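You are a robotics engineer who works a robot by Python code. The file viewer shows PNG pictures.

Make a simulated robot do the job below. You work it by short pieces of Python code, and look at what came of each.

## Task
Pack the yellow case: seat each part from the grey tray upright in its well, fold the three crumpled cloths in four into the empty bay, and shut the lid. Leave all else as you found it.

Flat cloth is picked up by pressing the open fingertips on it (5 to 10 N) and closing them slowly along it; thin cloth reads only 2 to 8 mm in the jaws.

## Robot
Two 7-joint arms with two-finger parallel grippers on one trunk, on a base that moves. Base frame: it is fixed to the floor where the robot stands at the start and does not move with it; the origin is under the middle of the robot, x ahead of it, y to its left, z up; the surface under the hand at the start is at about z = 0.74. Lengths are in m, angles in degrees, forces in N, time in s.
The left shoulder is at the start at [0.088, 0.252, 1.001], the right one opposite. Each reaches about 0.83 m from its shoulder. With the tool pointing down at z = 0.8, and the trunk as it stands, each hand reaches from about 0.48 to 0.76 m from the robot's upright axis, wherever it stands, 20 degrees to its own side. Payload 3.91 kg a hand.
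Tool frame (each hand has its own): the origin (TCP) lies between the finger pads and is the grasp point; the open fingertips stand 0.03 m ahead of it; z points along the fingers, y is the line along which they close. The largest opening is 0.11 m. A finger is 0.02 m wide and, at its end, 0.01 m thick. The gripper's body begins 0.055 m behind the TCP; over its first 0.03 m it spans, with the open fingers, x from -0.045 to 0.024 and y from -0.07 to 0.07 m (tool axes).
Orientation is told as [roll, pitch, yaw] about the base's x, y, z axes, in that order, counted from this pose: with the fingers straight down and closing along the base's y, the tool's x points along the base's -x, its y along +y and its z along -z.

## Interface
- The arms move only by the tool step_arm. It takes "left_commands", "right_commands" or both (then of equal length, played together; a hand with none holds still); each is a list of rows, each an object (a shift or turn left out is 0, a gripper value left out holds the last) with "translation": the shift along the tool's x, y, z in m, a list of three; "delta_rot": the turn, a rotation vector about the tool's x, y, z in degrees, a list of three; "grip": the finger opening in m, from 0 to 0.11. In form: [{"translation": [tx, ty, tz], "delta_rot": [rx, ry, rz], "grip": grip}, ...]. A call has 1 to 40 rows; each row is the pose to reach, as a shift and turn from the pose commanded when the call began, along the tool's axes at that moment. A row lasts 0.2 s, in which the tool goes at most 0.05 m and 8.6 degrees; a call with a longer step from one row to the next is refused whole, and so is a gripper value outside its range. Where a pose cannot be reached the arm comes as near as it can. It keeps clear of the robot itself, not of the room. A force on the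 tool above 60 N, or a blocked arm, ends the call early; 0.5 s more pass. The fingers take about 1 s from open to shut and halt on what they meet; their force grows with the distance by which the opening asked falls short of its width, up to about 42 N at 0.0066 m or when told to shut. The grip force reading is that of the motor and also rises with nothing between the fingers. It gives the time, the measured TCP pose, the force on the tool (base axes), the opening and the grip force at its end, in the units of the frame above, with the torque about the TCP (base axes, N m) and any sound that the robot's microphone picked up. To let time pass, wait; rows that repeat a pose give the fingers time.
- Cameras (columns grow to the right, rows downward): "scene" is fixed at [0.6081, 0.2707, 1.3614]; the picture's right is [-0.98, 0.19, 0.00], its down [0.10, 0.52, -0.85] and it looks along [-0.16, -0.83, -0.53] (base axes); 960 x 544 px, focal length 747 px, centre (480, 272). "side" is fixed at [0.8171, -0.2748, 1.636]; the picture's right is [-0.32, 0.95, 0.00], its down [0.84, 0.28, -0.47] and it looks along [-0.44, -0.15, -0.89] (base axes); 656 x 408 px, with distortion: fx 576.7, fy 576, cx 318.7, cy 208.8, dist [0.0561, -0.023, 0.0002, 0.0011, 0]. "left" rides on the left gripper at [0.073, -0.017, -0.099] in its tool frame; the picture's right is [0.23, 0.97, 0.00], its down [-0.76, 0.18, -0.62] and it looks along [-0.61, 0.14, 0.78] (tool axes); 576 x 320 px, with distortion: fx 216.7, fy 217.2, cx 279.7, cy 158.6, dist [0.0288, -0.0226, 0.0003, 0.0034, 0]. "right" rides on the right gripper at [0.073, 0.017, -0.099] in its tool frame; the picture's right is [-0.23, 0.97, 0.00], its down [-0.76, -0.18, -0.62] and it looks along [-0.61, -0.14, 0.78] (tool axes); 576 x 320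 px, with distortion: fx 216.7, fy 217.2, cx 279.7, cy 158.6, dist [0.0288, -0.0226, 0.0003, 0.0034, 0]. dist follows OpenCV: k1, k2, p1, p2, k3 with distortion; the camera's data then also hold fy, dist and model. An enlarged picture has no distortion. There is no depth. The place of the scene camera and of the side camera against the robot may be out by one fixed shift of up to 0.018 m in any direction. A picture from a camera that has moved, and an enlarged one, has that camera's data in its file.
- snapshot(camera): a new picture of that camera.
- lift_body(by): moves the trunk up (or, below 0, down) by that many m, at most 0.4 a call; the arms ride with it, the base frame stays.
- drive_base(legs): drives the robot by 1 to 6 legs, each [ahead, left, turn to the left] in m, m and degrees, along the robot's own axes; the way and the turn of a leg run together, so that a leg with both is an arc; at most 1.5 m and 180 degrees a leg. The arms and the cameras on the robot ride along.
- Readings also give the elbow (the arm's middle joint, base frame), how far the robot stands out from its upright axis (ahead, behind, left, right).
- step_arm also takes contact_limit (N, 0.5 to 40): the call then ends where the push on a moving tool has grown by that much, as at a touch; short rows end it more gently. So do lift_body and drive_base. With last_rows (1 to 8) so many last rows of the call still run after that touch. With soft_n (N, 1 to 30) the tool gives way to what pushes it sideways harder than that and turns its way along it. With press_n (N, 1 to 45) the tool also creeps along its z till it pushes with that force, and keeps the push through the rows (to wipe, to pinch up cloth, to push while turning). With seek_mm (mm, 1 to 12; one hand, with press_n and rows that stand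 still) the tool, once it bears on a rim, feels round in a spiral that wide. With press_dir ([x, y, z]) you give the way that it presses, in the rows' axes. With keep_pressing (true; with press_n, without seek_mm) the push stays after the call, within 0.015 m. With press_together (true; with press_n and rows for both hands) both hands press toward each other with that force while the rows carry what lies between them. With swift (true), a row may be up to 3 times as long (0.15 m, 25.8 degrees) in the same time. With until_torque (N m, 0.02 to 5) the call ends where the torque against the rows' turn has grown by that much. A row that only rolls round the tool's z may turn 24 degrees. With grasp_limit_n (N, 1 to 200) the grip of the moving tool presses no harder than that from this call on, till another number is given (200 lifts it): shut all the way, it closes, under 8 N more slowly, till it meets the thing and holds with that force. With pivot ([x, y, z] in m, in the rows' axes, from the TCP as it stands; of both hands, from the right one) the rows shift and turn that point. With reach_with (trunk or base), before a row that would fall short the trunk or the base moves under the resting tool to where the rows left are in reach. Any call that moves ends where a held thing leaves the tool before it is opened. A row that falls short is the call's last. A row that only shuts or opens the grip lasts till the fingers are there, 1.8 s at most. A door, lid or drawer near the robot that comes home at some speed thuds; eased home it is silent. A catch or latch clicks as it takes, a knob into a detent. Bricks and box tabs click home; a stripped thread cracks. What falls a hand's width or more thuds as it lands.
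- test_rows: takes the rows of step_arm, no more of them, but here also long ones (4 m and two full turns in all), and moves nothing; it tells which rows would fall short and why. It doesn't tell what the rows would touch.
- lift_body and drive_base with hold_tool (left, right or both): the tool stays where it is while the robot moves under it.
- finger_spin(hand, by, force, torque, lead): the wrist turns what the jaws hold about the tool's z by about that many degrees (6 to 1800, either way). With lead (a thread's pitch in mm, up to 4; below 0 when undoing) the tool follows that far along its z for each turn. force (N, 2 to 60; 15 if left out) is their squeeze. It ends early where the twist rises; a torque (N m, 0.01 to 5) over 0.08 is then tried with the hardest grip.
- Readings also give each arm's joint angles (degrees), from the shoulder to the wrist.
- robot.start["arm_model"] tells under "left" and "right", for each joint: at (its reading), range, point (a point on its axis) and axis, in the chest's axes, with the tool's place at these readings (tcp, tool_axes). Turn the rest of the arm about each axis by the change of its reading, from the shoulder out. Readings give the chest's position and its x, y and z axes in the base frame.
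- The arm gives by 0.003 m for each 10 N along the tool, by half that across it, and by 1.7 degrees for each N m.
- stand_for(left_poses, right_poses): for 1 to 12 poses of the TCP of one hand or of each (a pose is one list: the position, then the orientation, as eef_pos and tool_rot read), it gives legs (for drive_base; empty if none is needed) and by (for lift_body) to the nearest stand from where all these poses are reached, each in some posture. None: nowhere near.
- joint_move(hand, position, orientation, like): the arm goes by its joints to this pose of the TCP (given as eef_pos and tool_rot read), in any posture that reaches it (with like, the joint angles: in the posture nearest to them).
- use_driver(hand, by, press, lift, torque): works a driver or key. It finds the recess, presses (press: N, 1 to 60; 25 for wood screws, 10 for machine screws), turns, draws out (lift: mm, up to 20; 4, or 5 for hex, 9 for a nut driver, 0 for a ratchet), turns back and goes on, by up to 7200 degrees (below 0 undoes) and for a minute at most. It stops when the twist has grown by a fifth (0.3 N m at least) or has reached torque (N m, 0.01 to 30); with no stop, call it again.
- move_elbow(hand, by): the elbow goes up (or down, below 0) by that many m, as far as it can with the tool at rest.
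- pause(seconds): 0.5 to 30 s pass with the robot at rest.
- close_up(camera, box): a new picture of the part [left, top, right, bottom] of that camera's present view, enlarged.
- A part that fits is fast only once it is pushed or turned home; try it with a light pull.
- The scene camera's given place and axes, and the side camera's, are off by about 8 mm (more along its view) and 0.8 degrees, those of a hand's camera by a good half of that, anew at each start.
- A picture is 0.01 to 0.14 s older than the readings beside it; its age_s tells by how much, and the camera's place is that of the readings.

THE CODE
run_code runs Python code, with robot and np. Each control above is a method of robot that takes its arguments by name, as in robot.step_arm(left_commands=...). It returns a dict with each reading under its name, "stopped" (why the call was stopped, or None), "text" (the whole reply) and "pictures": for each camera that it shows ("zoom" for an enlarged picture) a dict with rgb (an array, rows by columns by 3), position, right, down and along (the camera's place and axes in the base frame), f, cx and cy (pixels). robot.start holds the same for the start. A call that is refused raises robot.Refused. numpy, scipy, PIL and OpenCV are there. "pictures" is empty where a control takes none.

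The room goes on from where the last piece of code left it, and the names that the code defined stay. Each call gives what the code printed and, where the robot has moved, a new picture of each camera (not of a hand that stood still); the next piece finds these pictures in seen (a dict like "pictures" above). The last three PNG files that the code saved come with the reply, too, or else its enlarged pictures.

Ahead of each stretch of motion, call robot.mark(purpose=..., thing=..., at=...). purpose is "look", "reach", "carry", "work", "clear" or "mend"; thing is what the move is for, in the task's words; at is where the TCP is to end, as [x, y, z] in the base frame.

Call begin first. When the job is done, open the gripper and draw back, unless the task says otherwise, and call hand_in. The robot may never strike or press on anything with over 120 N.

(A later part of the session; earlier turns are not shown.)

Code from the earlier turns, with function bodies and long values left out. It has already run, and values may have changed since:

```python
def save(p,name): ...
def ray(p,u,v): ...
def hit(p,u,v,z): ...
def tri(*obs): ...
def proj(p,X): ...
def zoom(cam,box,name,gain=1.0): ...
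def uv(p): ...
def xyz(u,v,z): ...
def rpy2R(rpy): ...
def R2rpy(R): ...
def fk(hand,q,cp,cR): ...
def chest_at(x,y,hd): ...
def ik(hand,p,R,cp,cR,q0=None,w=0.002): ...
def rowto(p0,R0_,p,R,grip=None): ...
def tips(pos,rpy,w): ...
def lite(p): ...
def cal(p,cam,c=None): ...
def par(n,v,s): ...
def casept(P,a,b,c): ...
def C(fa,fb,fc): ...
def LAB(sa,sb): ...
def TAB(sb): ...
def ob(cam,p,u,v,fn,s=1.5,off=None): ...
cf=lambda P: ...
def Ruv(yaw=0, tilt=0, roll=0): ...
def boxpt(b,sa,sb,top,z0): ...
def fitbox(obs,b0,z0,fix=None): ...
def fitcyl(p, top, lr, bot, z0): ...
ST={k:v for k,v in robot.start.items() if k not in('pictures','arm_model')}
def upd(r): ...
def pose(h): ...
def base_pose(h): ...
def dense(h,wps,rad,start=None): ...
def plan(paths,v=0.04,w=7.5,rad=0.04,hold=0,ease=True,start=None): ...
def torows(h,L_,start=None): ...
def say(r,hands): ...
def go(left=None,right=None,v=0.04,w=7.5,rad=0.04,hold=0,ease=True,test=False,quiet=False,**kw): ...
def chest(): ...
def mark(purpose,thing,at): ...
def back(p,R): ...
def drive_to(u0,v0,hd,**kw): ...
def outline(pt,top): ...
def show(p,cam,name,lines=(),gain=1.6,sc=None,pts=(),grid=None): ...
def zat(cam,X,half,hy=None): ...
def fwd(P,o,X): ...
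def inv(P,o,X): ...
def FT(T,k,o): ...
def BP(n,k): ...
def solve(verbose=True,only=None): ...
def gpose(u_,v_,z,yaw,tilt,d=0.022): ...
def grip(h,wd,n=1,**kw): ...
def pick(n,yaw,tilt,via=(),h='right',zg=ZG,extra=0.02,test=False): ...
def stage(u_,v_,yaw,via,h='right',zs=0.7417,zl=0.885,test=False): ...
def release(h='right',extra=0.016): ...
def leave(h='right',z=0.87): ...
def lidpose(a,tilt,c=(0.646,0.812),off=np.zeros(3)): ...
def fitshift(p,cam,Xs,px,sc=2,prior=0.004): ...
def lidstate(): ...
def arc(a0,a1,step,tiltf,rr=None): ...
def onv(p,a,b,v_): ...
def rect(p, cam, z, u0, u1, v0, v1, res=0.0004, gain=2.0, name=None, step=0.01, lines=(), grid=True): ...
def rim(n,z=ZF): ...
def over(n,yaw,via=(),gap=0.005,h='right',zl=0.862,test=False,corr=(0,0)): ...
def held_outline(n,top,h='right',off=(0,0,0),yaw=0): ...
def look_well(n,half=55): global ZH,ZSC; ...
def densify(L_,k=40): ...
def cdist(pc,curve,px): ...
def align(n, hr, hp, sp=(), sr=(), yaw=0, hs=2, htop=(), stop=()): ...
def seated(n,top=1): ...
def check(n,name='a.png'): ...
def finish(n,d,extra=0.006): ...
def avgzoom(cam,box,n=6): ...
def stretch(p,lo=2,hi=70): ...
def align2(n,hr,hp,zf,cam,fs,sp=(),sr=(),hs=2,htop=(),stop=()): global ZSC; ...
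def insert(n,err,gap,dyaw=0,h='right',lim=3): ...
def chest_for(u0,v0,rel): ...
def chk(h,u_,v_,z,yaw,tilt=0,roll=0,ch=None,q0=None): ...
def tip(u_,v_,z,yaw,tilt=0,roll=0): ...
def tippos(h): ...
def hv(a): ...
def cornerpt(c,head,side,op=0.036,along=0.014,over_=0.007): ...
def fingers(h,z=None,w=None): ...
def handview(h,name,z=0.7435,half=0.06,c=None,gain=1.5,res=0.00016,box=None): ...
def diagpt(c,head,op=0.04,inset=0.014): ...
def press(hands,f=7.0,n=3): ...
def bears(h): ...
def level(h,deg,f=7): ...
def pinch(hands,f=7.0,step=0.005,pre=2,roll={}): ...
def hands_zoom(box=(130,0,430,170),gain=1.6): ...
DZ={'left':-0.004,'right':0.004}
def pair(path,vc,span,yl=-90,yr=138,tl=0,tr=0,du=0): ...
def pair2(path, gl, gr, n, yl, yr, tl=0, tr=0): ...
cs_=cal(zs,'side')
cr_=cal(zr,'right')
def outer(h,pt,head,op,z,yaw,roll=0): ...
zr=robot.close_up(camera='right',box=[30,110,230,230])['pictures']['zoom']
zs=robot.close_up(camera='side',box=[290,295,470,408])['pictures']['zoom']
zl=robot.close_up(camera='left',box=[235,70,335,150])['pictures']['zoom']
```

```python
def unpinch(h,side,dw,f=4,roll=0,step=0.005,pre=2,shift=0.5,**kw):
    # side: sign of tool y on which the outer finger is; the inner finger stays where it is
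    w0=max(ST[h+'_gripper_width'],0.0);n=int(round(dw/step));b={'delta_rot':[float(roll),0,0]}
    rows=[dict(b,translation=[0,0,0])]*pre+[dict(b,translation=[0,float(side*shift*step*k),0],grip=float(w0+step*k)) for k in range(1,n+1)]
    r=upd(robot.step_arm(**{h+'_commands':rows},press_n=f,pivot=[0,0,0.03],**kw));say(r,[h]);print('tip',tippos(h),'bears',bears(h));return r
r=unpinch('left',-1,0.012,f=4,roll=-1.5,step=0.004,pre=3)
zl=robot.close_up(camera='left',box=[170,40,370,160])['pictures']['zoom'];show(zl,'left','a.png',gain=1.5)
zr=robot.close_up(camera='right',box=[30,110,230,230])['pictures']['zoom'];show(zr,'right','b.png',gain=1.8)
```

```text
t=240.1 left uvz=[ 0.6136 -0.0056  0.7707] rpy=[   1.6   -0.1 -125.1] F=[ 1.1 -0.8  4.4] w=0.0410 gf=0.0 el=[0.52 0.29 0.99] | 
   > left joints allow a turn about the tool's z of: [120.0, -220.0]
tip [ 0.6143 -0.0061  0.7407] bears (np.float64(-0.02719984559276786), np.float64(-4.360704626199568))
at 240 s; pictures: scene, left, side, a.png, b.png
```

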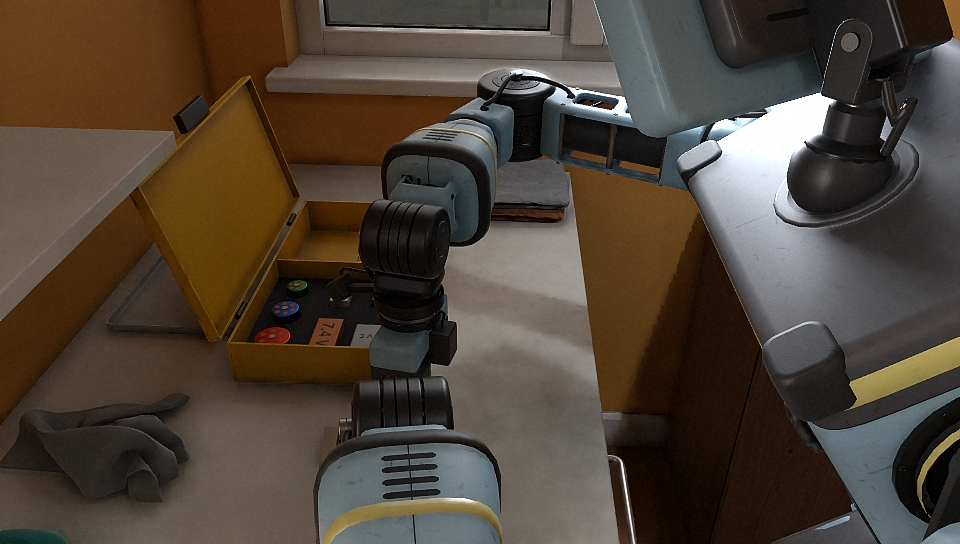

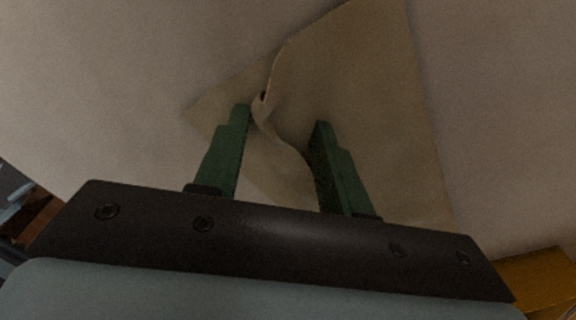

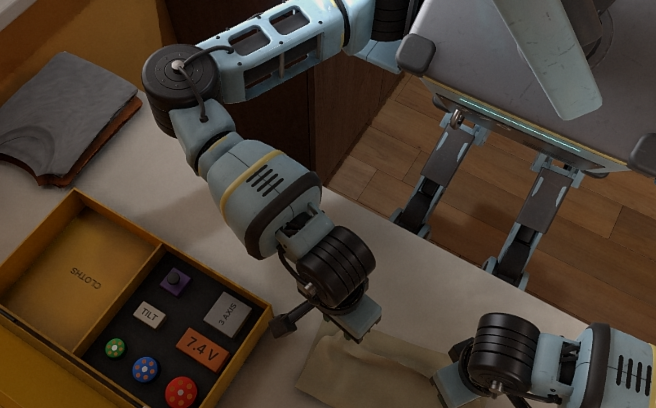

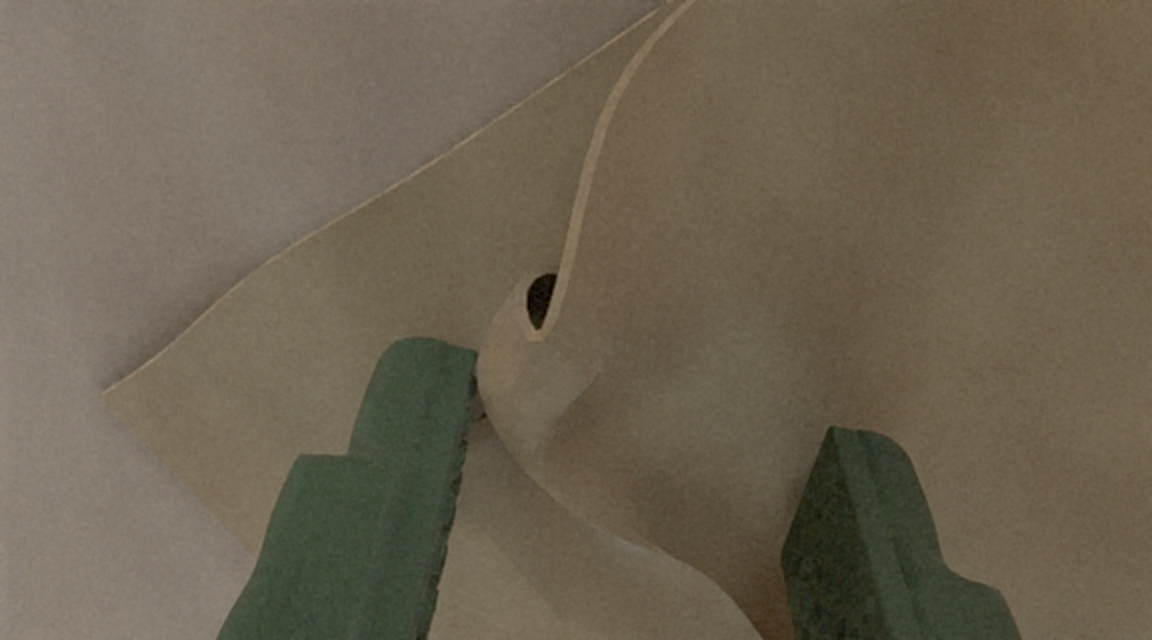

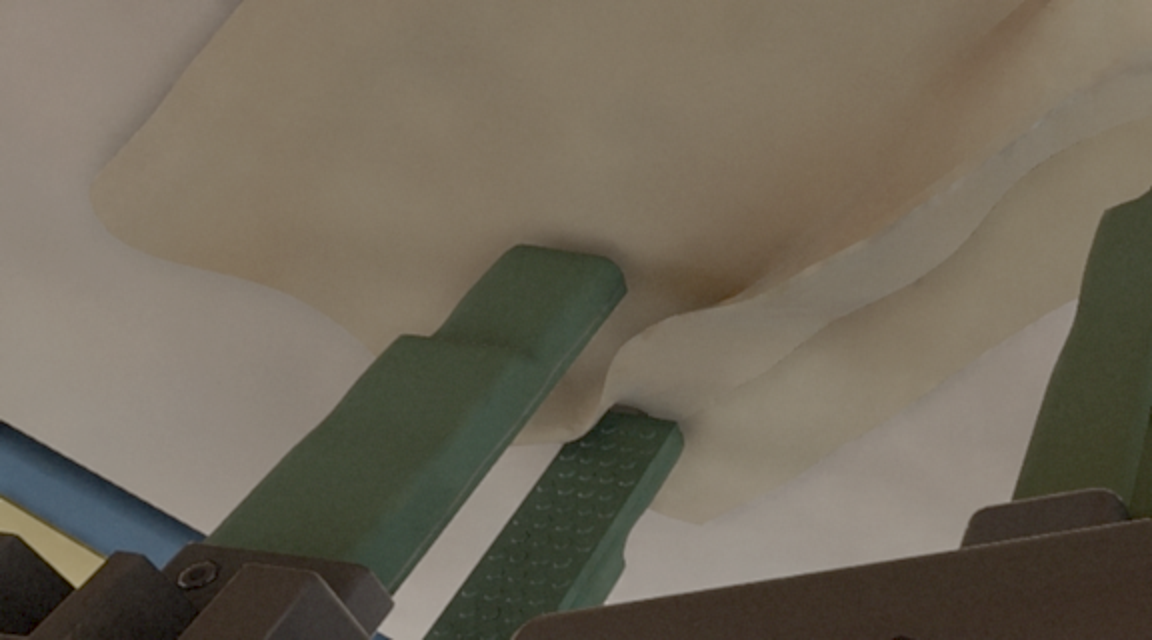

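```python
t0=tippos('left')
mark('mend','beige cloth',tip(0.60,0.05,0.80,-161)[0])
r=go(left=[tip(t0[0],t0[1],0.775,-125),tip(0.60,0.05,0.80,-161)+(0.004,)],v=0.025,w=7,rad=0.015)
ps=robot.close_up(camera='side',box=[290,295,470,408])['pictures']['zoom'];show(ps,'side','a.png',gain=1.5)
pr_=robot.snapshot(camera='right')['pictures']['right'];pl_=robot.snapshot(camera='left')['pictures']['left']
zr=robot.close_up(camera='right',box=[30,0,340,220])['pictures']['zoom'];show(zr,'right','b.png',gain=1.8)
rect(ps,'side',0.755,0.55,0.76,-0.26,0.06,res=0.0003,gain=1.6,name='c.png',step=0.02)
```

```text
t=242.1 left uvz=[0.5997 0.0506 0.8297] rpy=[  -0.1    0.1 -160.8] F=[-0.1  0.1  0.1] w=0.0038 gf=0.0 el=[0.5  0.34 1.02] | 
   > left joints allow a turn about the tool's z of: [80.0, -250.0]
at 242 s; pictures: scene, left, side, a.png, b.png, c.png
```

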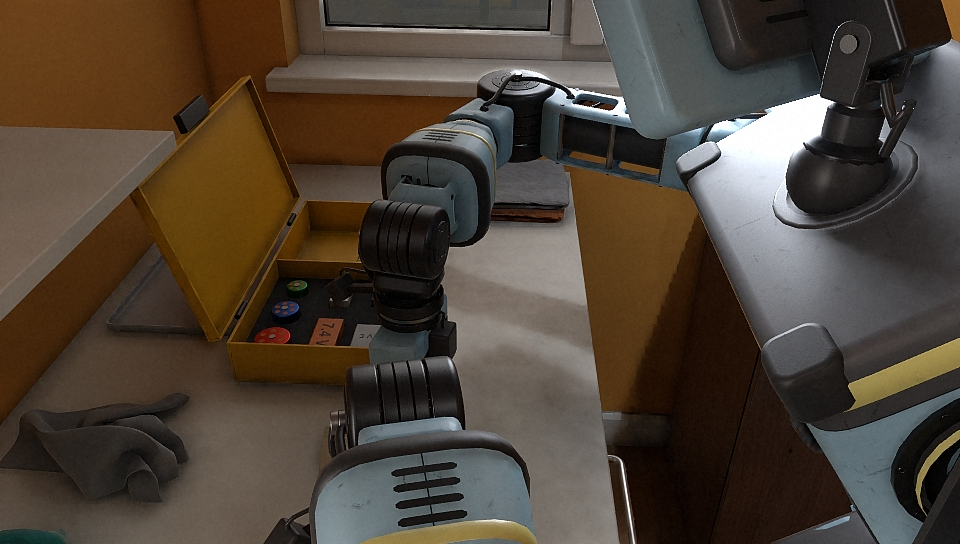

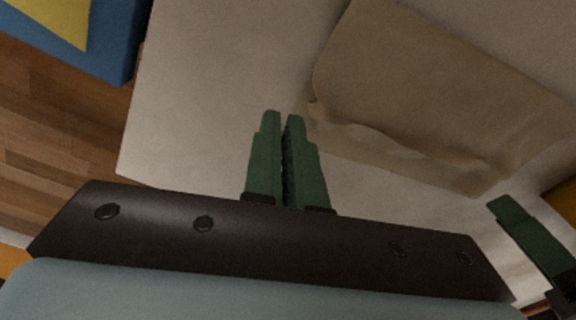

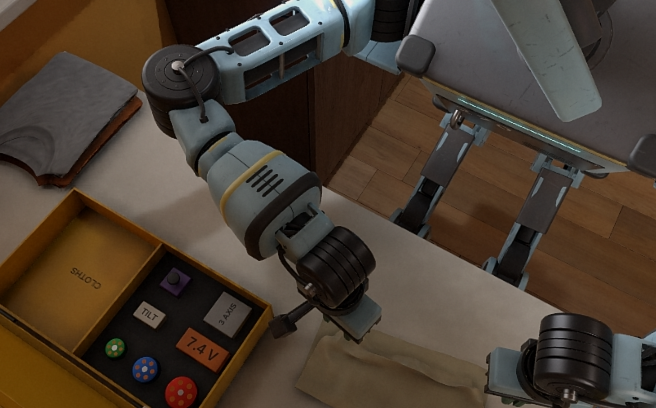

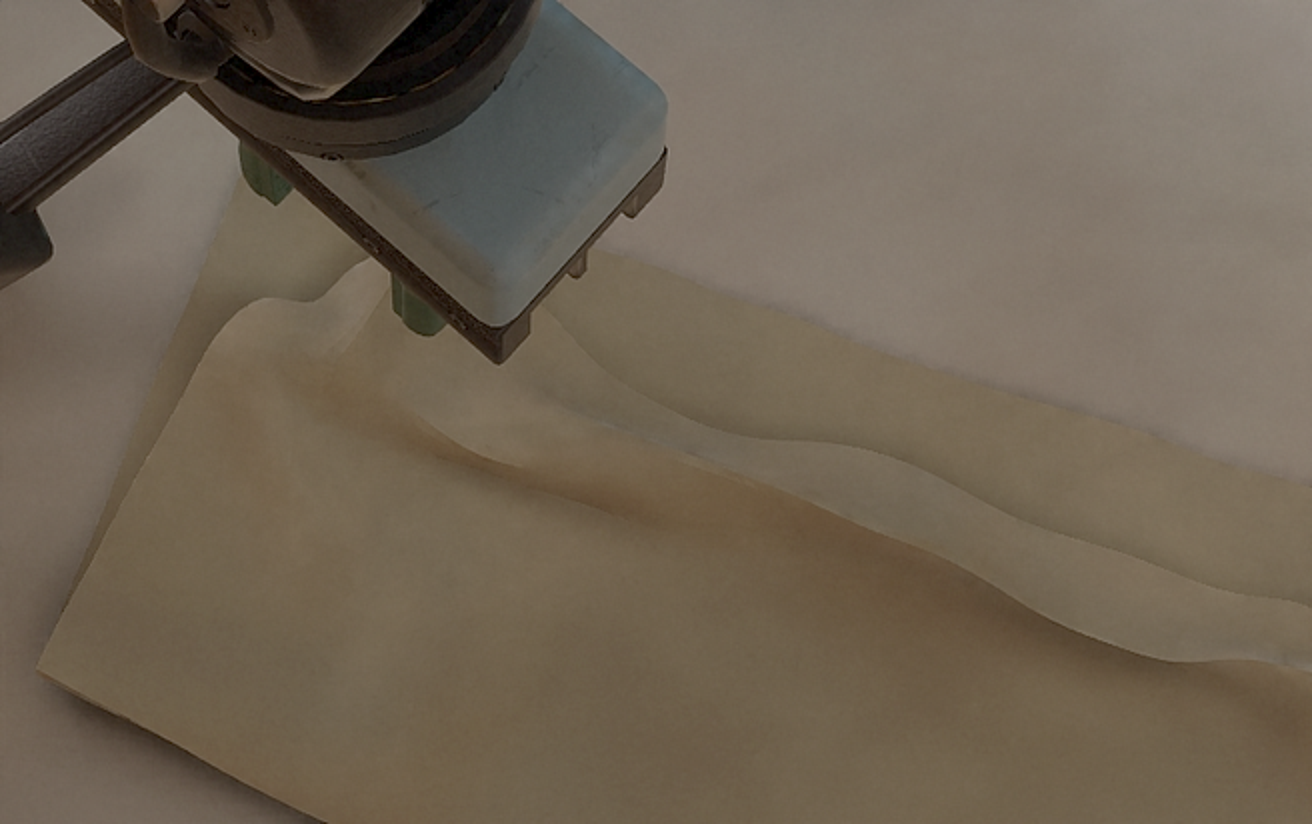

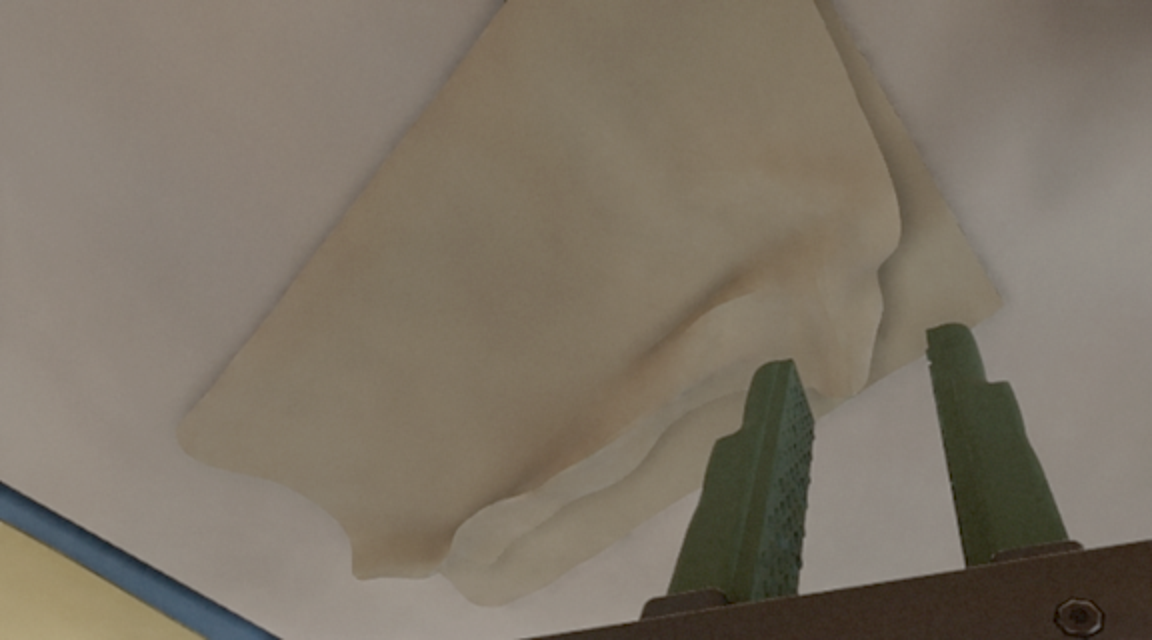

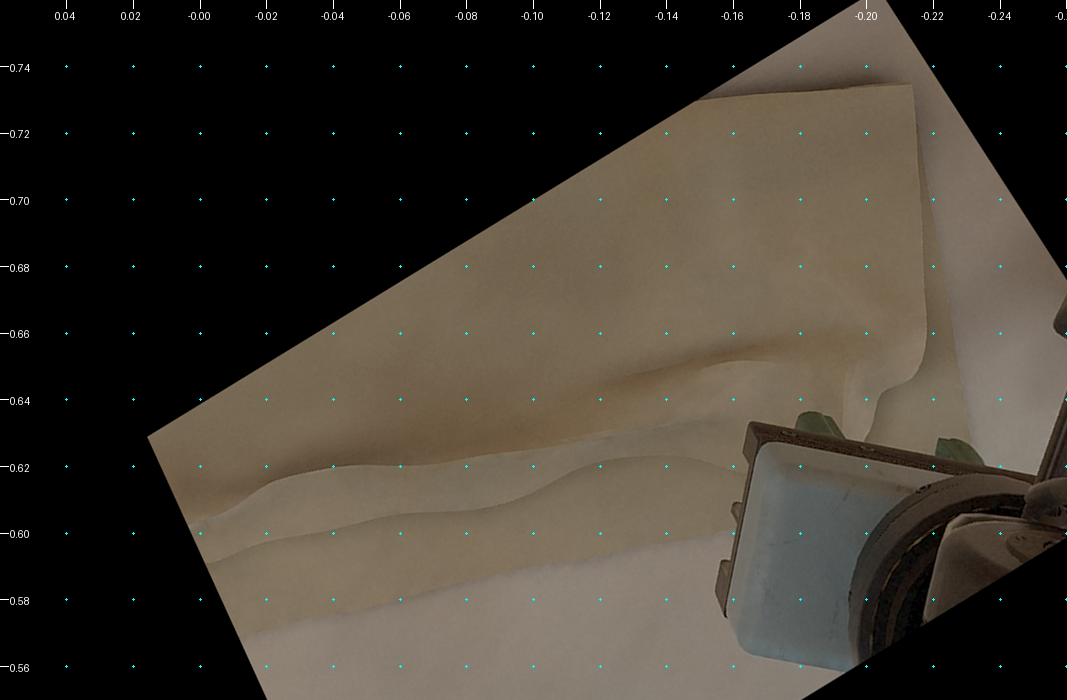

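```python
cr_=cal(zr,'right');cs_=cal(ps,'side')
for nm,b,z in [('peak',(850,395),0.770),('ridge0',(818,272),0.761),('kink',(880,268),0.746),('e',(882,315),0.745),('botC',(1000,303),0.7425)]:
    print(nm,uv(hit(cr_,b[0]/2,b[1]/2,z)))
zl=robot.close_up(camera='left',box=[290,50,530,210])['pictures']['zoom'];show(zl,'left','a.png',gain=1.6)
rect(zl,'left',0.745,0.54,0.74,-0.14,0.06,res=0.00025,gain=1.6,name='b.png',step=0.01)
rect(zr,'right',0.745,0.56,0.76,-0.26,-0.06,res=0.00025,gain=1.8,name='c.png',step=0.01)
```

```text
peak [ 0.6211 -0.1893  0.77  ]
ridge0 [ 0.6533 -0.1944  0.761 ]
kink [ 0.6428 -0.2073  0.746 ]
e [ 0.6291 -0.2022  0.745 ]
botC [ 0.6179 -0.2354  0.7425]
at 242 s; pictures: a.png, b.png, c.png
```

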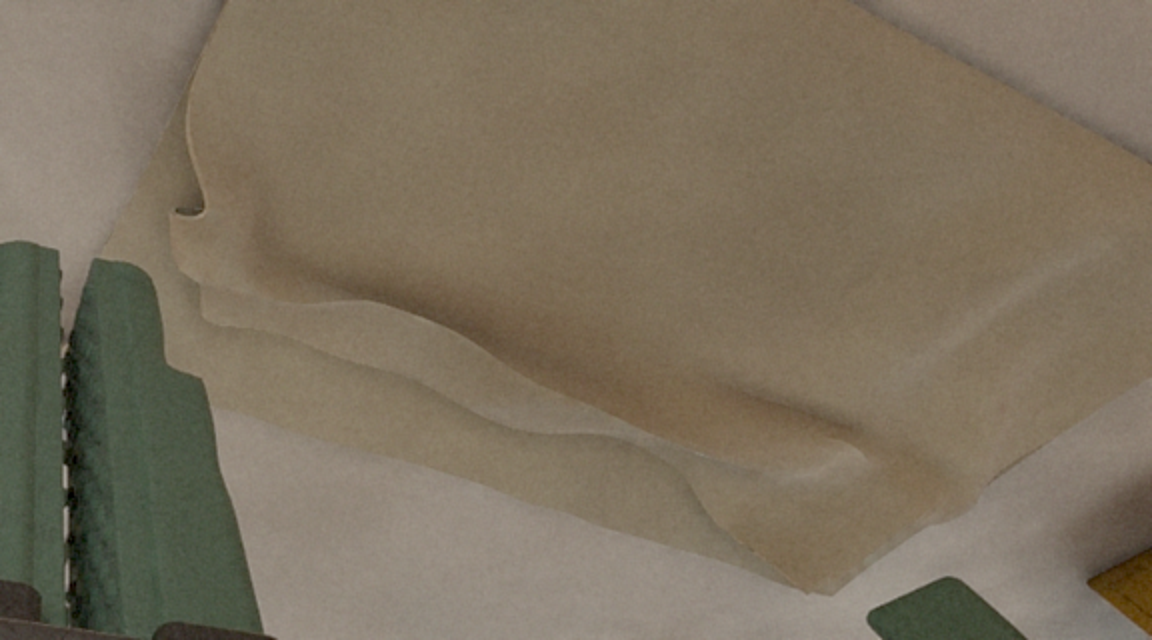

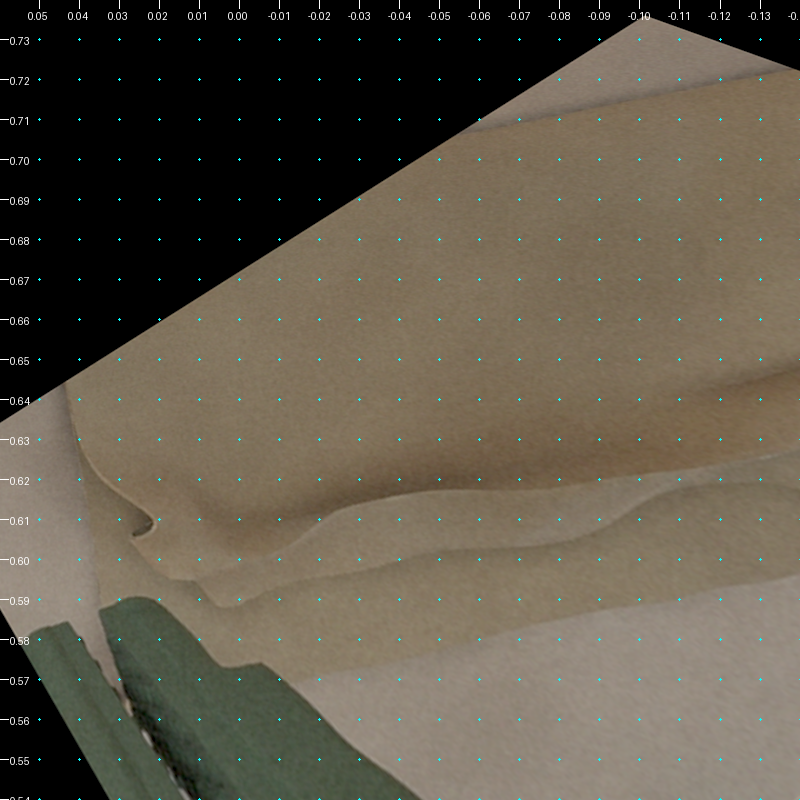

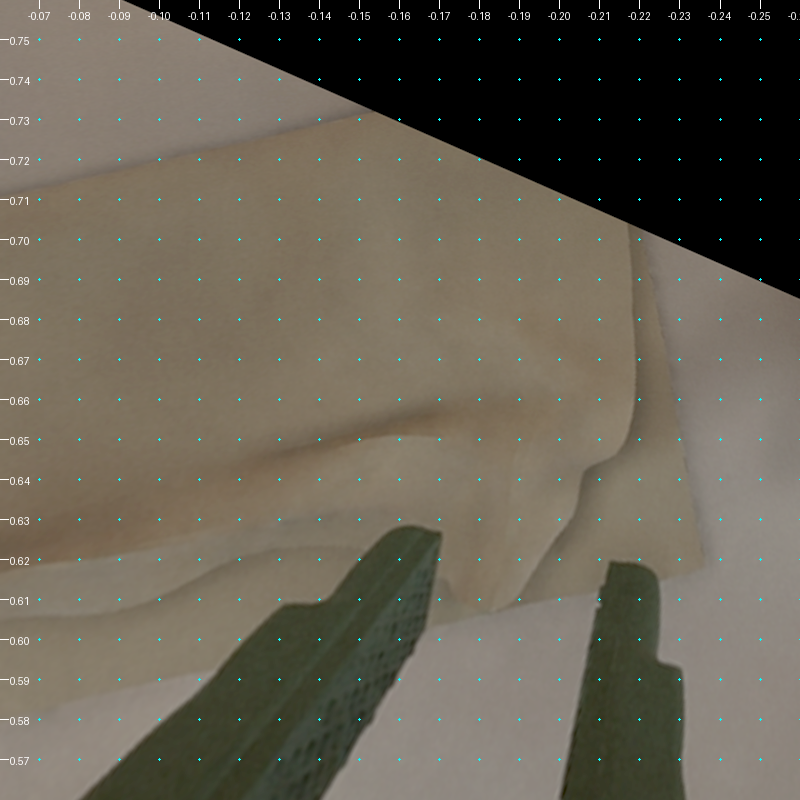

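```python
mark('mend','beige cloth',outer('right',(0.624,-0.192),-108,0.045,0.747,162,1.8)[0])
r=go(right=[outer('right',(0.628,-0.191),-108,0.045,0.781,162,1.8)+(0.045,),outer('right',(0.627,-0.191),-108,0.045,0.768,162,1.8),outer('right',(0.620,-0.193),-108,0.045,0.7475,162,1.8)],v=0.012,w=5,rad=0.008)
press(['right'],5)
zr=robot.close_up(camera='right',box=[170,40,400,180])['pictures']['zoom'];show(zr,'right','a.png',gain=1.8)
zl=robot.close_up(camera='left',box=[290,50,530,210])['pictures']['zoom'];show(zl,'left','b.png',gain=1.6)
```

```text
t=244.2 right uvz=[ 0.6284 -0.1657  0.782 ] rpy=[  1.8  -0.2 162.5] F=[-0.2  0.4  0.4] w=0.0452 gf=0.1 el=[ 0.55 -0.46  1.01] | 
   > right joints allow a turn about the tool's z of: [250.0, -90.0]
t=245.2 right uvz=[ 0.6285 -0.1657  0.777 ] rpy=[  1.7  -0.2 162.4] F=[-0.7 -0.4  3.5] w=0.0452 gf=0.0 el=[ 0.55 -0.46  1.01] | 
   > right joints allow a turn about the tool's z of: [250.0, -90.0]
right tip z 0.7470133868862403 F tool [-0.6  0.7 -3.5] bears at y -0.0147
at 245 s; pictures: scene, right, side, a.png, b.png
```

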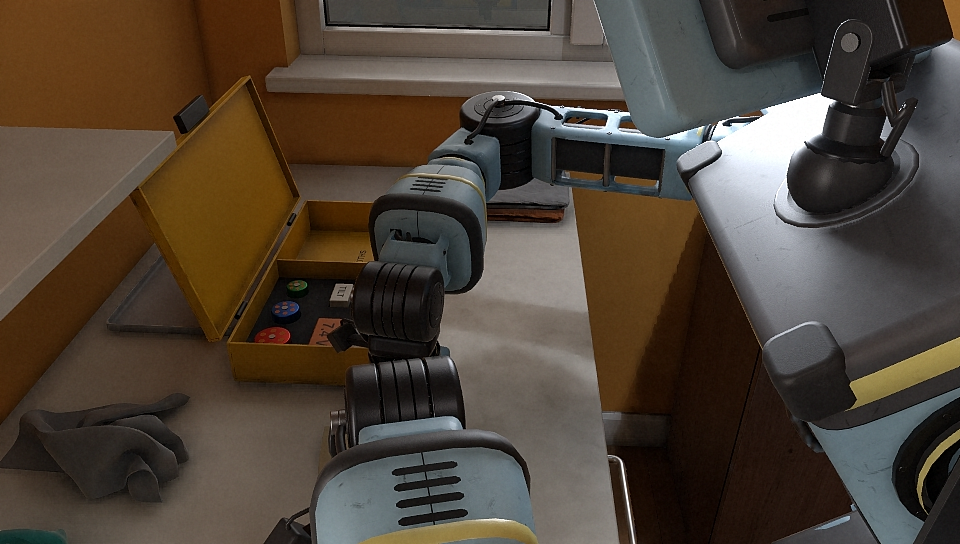

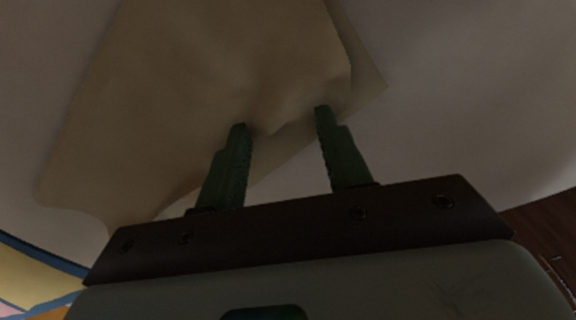

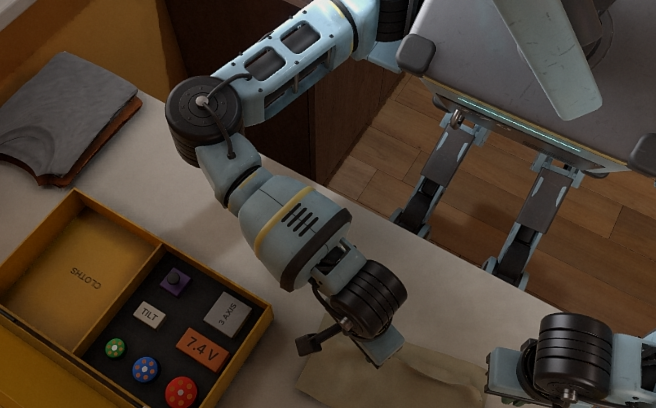

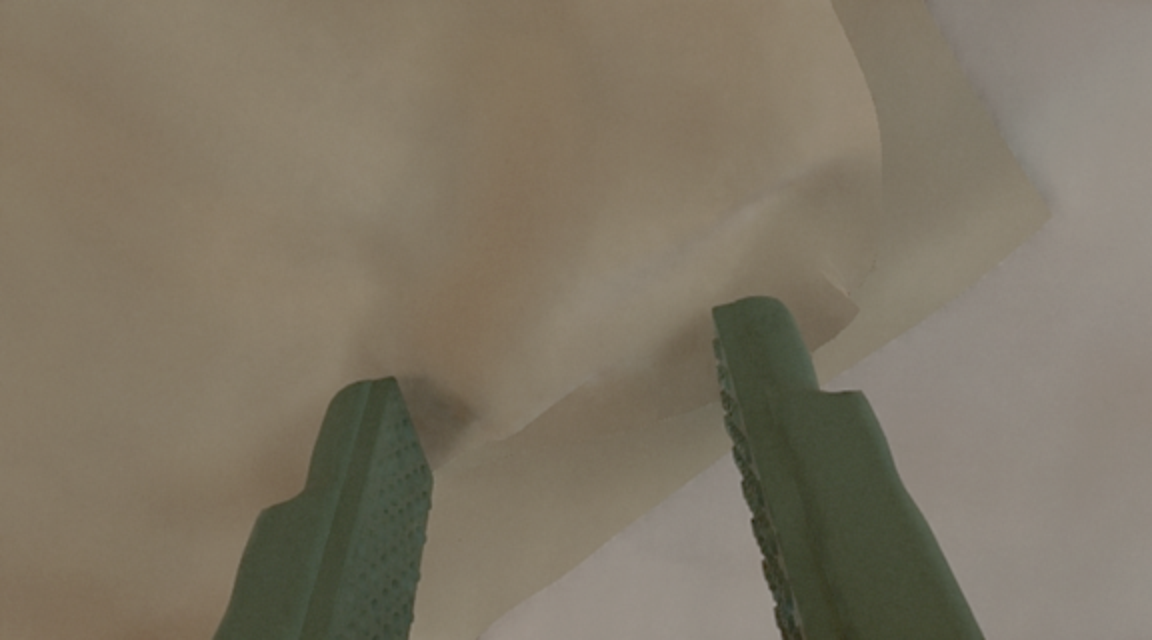

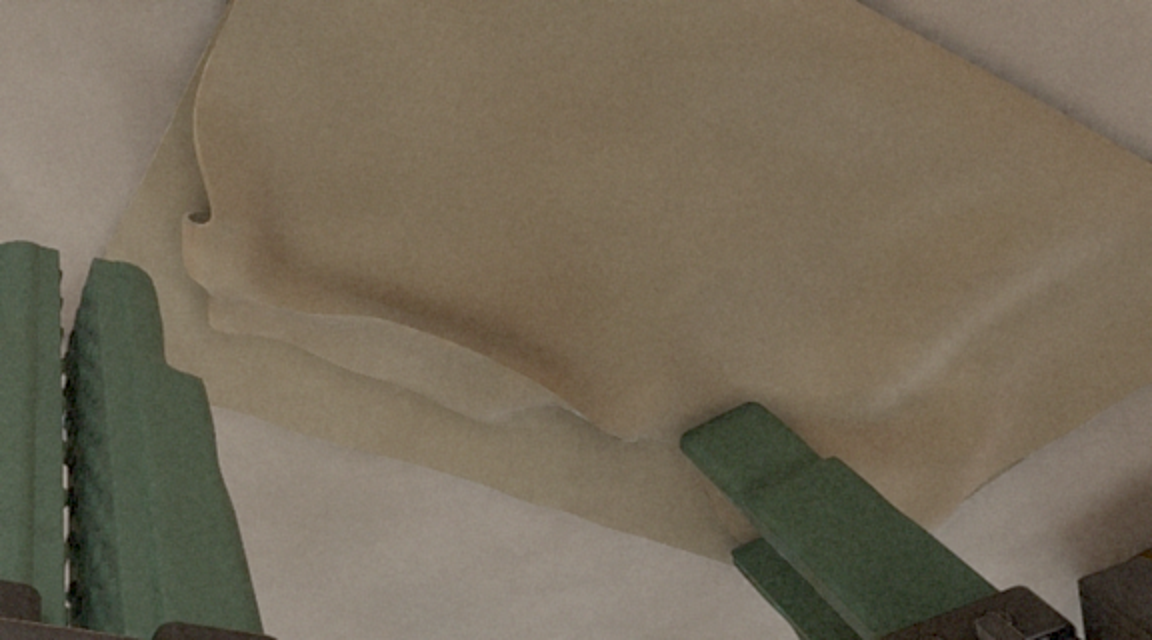

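```python
r=unpinch('right',+1,0.024,f=6,roll=0,step=0.006,pre=1)
zr=robot.close_up(camera='right',box=[170,40,400,180])['pictures']['zoom'];show(zr,'right','a.png',gain=1.8)
zl=robot.close_up(camera='left',box=[290,50,530,210])['pictures']['zoom'];show(zl,'left','b.png',gain=1.6)
```

```text
t=246.6 right uvz=[ 0.6249 -0.1757  0.777 ] rpy=[  1.5  -0.2 162.2] F=[0.4 1.8 5.4] w=0.0695 gf=0.0 el=[ 0.55 -0.47  1.01] | 
   > right joints allow a turn about the tool's z of: [250.0, -90.0]
tip [ 0.6246 -0.1764  0.747 ] bears (np.float64(-0.023243997071308184), np.float64(-5.446483047303687))
at 247 s; pictures: scene, right, side, a.png, b.png
```

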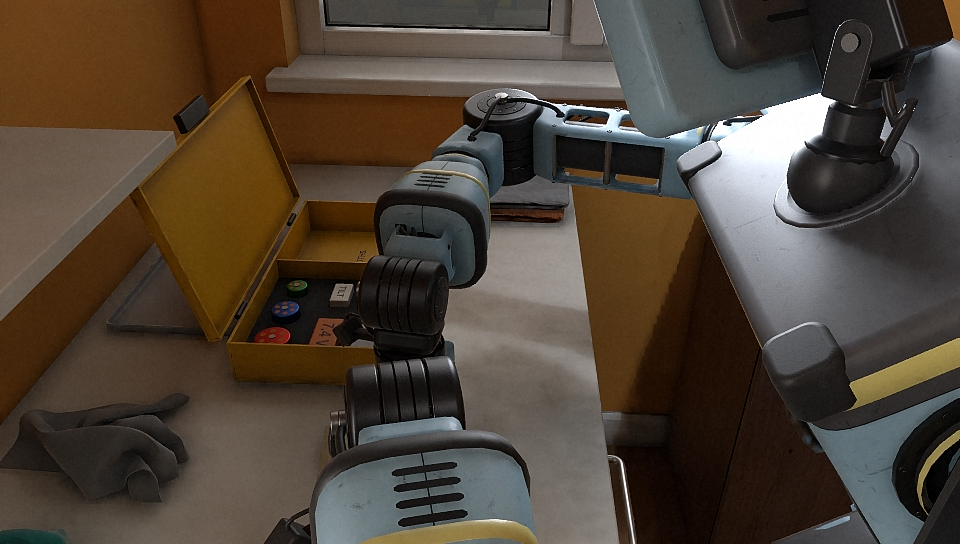

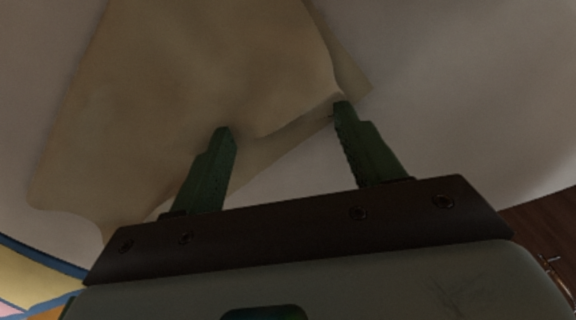

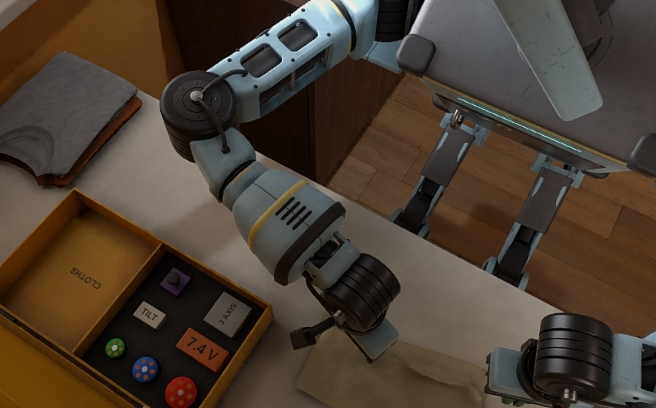

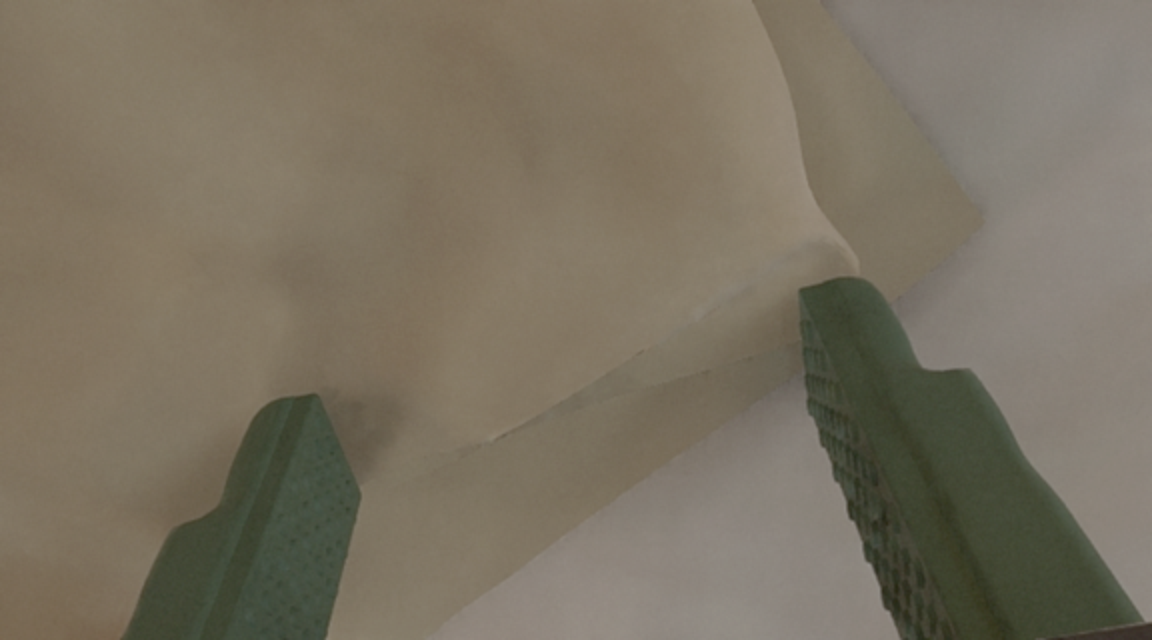

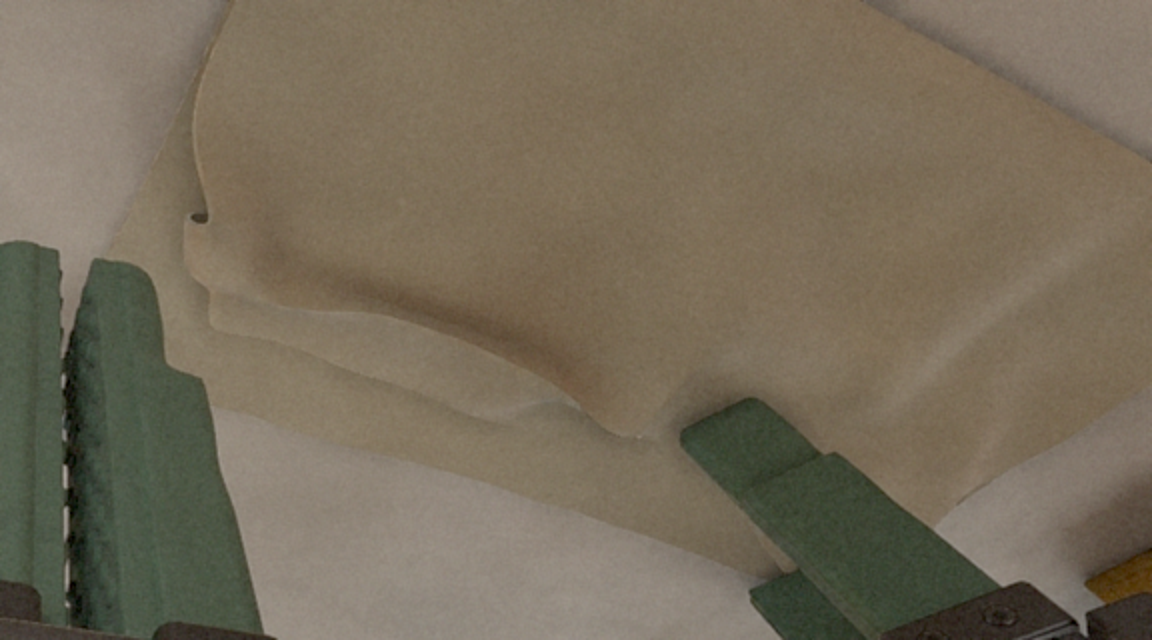

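```python
c=np.array([0.617,-0.011]);yl=-166
def lt(du,dv,z): return tip(c[0]+du,c[1]+dv,z+DZ['left'],yl)
path=[lt(0.001,0,0.780)+(0.045,),lt(0,0,0.768),lt(-0.007,0.0,0.757),lt(-0.022,0.001,0.747)]
go(left=path,v=[0.03,0.015,0.01,0.01],rad=0.006,test=True)
mark('mend','beige cloth',path[-1][0])
r=go(left=path,v=[0.03,0.015,0.01,0.01],rad=0.006)
press(['left'],4,n=2)
zl=robot.close_up(camera='left',box=[180,40,420,200])['pictures']['zoom'];show(zl,'left','b.png',gain=1.6)
zr=robot.close_up(camera='right',box=[10,90,250,240])['pictures']['zoom'];show(zr,'right','a.png',gain=1.8)
```

```text
8 rows: every row is in reach
t=248.4 left uvz=[ 0.5954 -0.0104  0.7734] rpy=[  -0.2    0.1 -166. ] F=[0.4 0.1 0.3] w=0.0452 gf=0.1 el=[0.53 0.29 0.99] | 
   > left joints allow a turn about the tool's z of: [80.0, -260.0]
t=249.1 left uvz=[ 0.595  -0.0103  0.7712] rpy=[  -0.2    0.1 -166.2] F=[ 1.1 -0.1  4. ] w=0.0452 gf=0.1 el=[0.53 0.29 0.99] | 
   > left joints allow a turn about the tool's z of: [80.0, -260.0]
left tip z 0.7412002284625893 F tool [ 1.1  0.3 -4. ] bears at y -0.0275
at 249 s; pictures: scene, left, side, b.png, a.png
```

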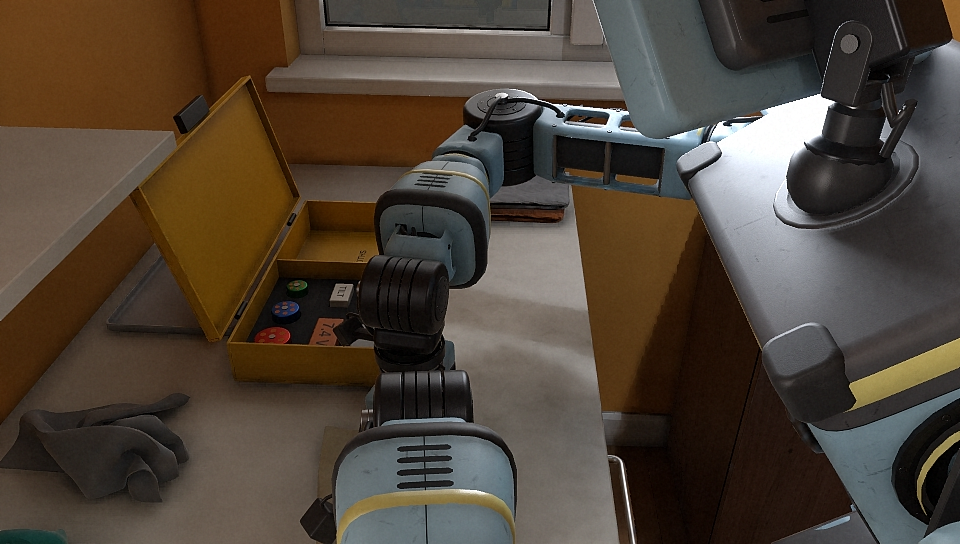

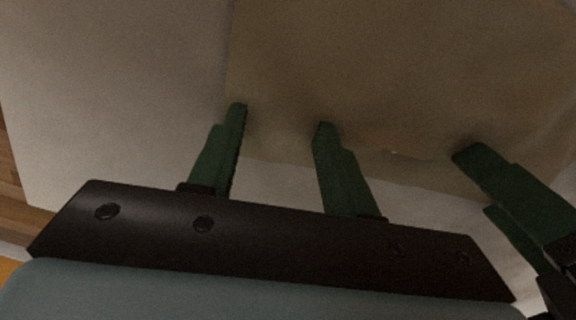

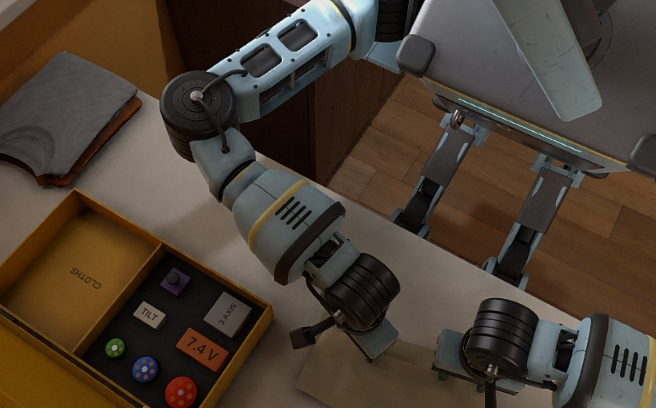

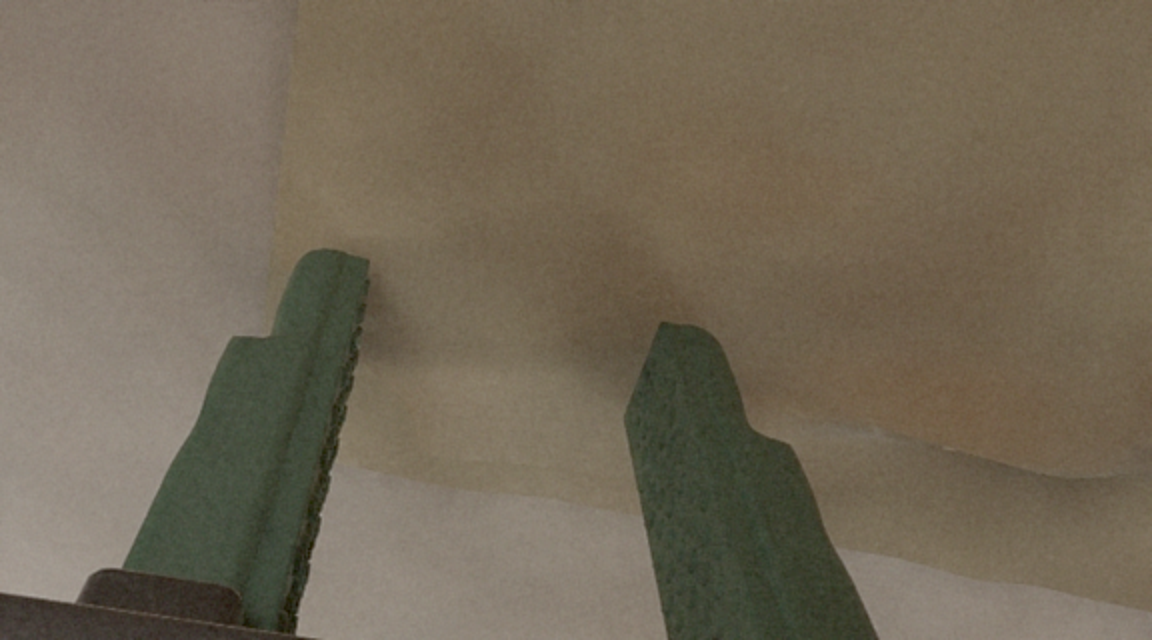

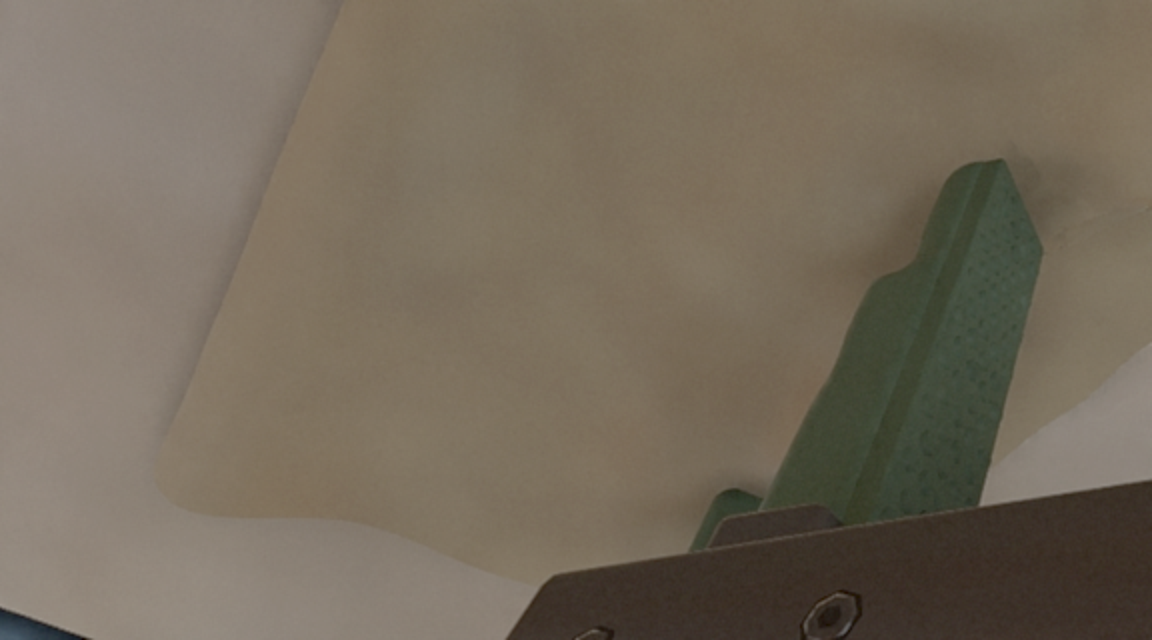

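```python
tl=tippos('left');tr=tippos('right')
mark('reach','beige cloth',tip(0.652,-0.092,0.785,191)[0])
r=go(left=[tip(tl[0],tl[1],0.775,-166),tip(0.61,0.10,0.82,-150)],
     right=[tip(tr[0],tr[1],0.778,162,0,1.5),tip(0.652,-0.092,0.785,191,0,1.8)+(0.05,)],v=0.028,w=7,rad=0.015)
zz=handview('right','a.png',half=0.15,z=0.745)
pl_=robot.snapshot(camera='left')['pictures']['left']
rect(pl_,'left',0.745,0.53,0.78,-0.26,0.08,res=0.0004,gain=1.6,name='b.png',step=0.02)
ps=robot.close_up(camera='side',box=[280,290,500,408])['pictures']['zoom']
rect(ps,'side',0.745,0.53,0.78,-0.26,0.08,res=0.0004,gain=1.6,name='c.png',step=0.02)
```

```text
t=250.9 left uvz=[0.6103 0.1005 0.8501] rpy=[  -0.    -0.2 -149.9] F=[0.1 0.1 0.6] w=0.0452 gf=0.1 el=[0.47 0.37 1.03] | right uvz=[ 0.6515 -0.092   0.8134] rpy=[  2.2  -0.3 190.8] F=[-0.   0.2 -0.6] w=0.0502 gf=0.1 el=[ 0.56 -0.38  1.03] | 
   > left joints allow a turn about the tool's z of: [90.0, -250.0] / right joints allow a turn about the tool's z of: [280.0, -60.0]
at 251 s; pictures: scene, right, left, side, a.png, b.png, c.png
```

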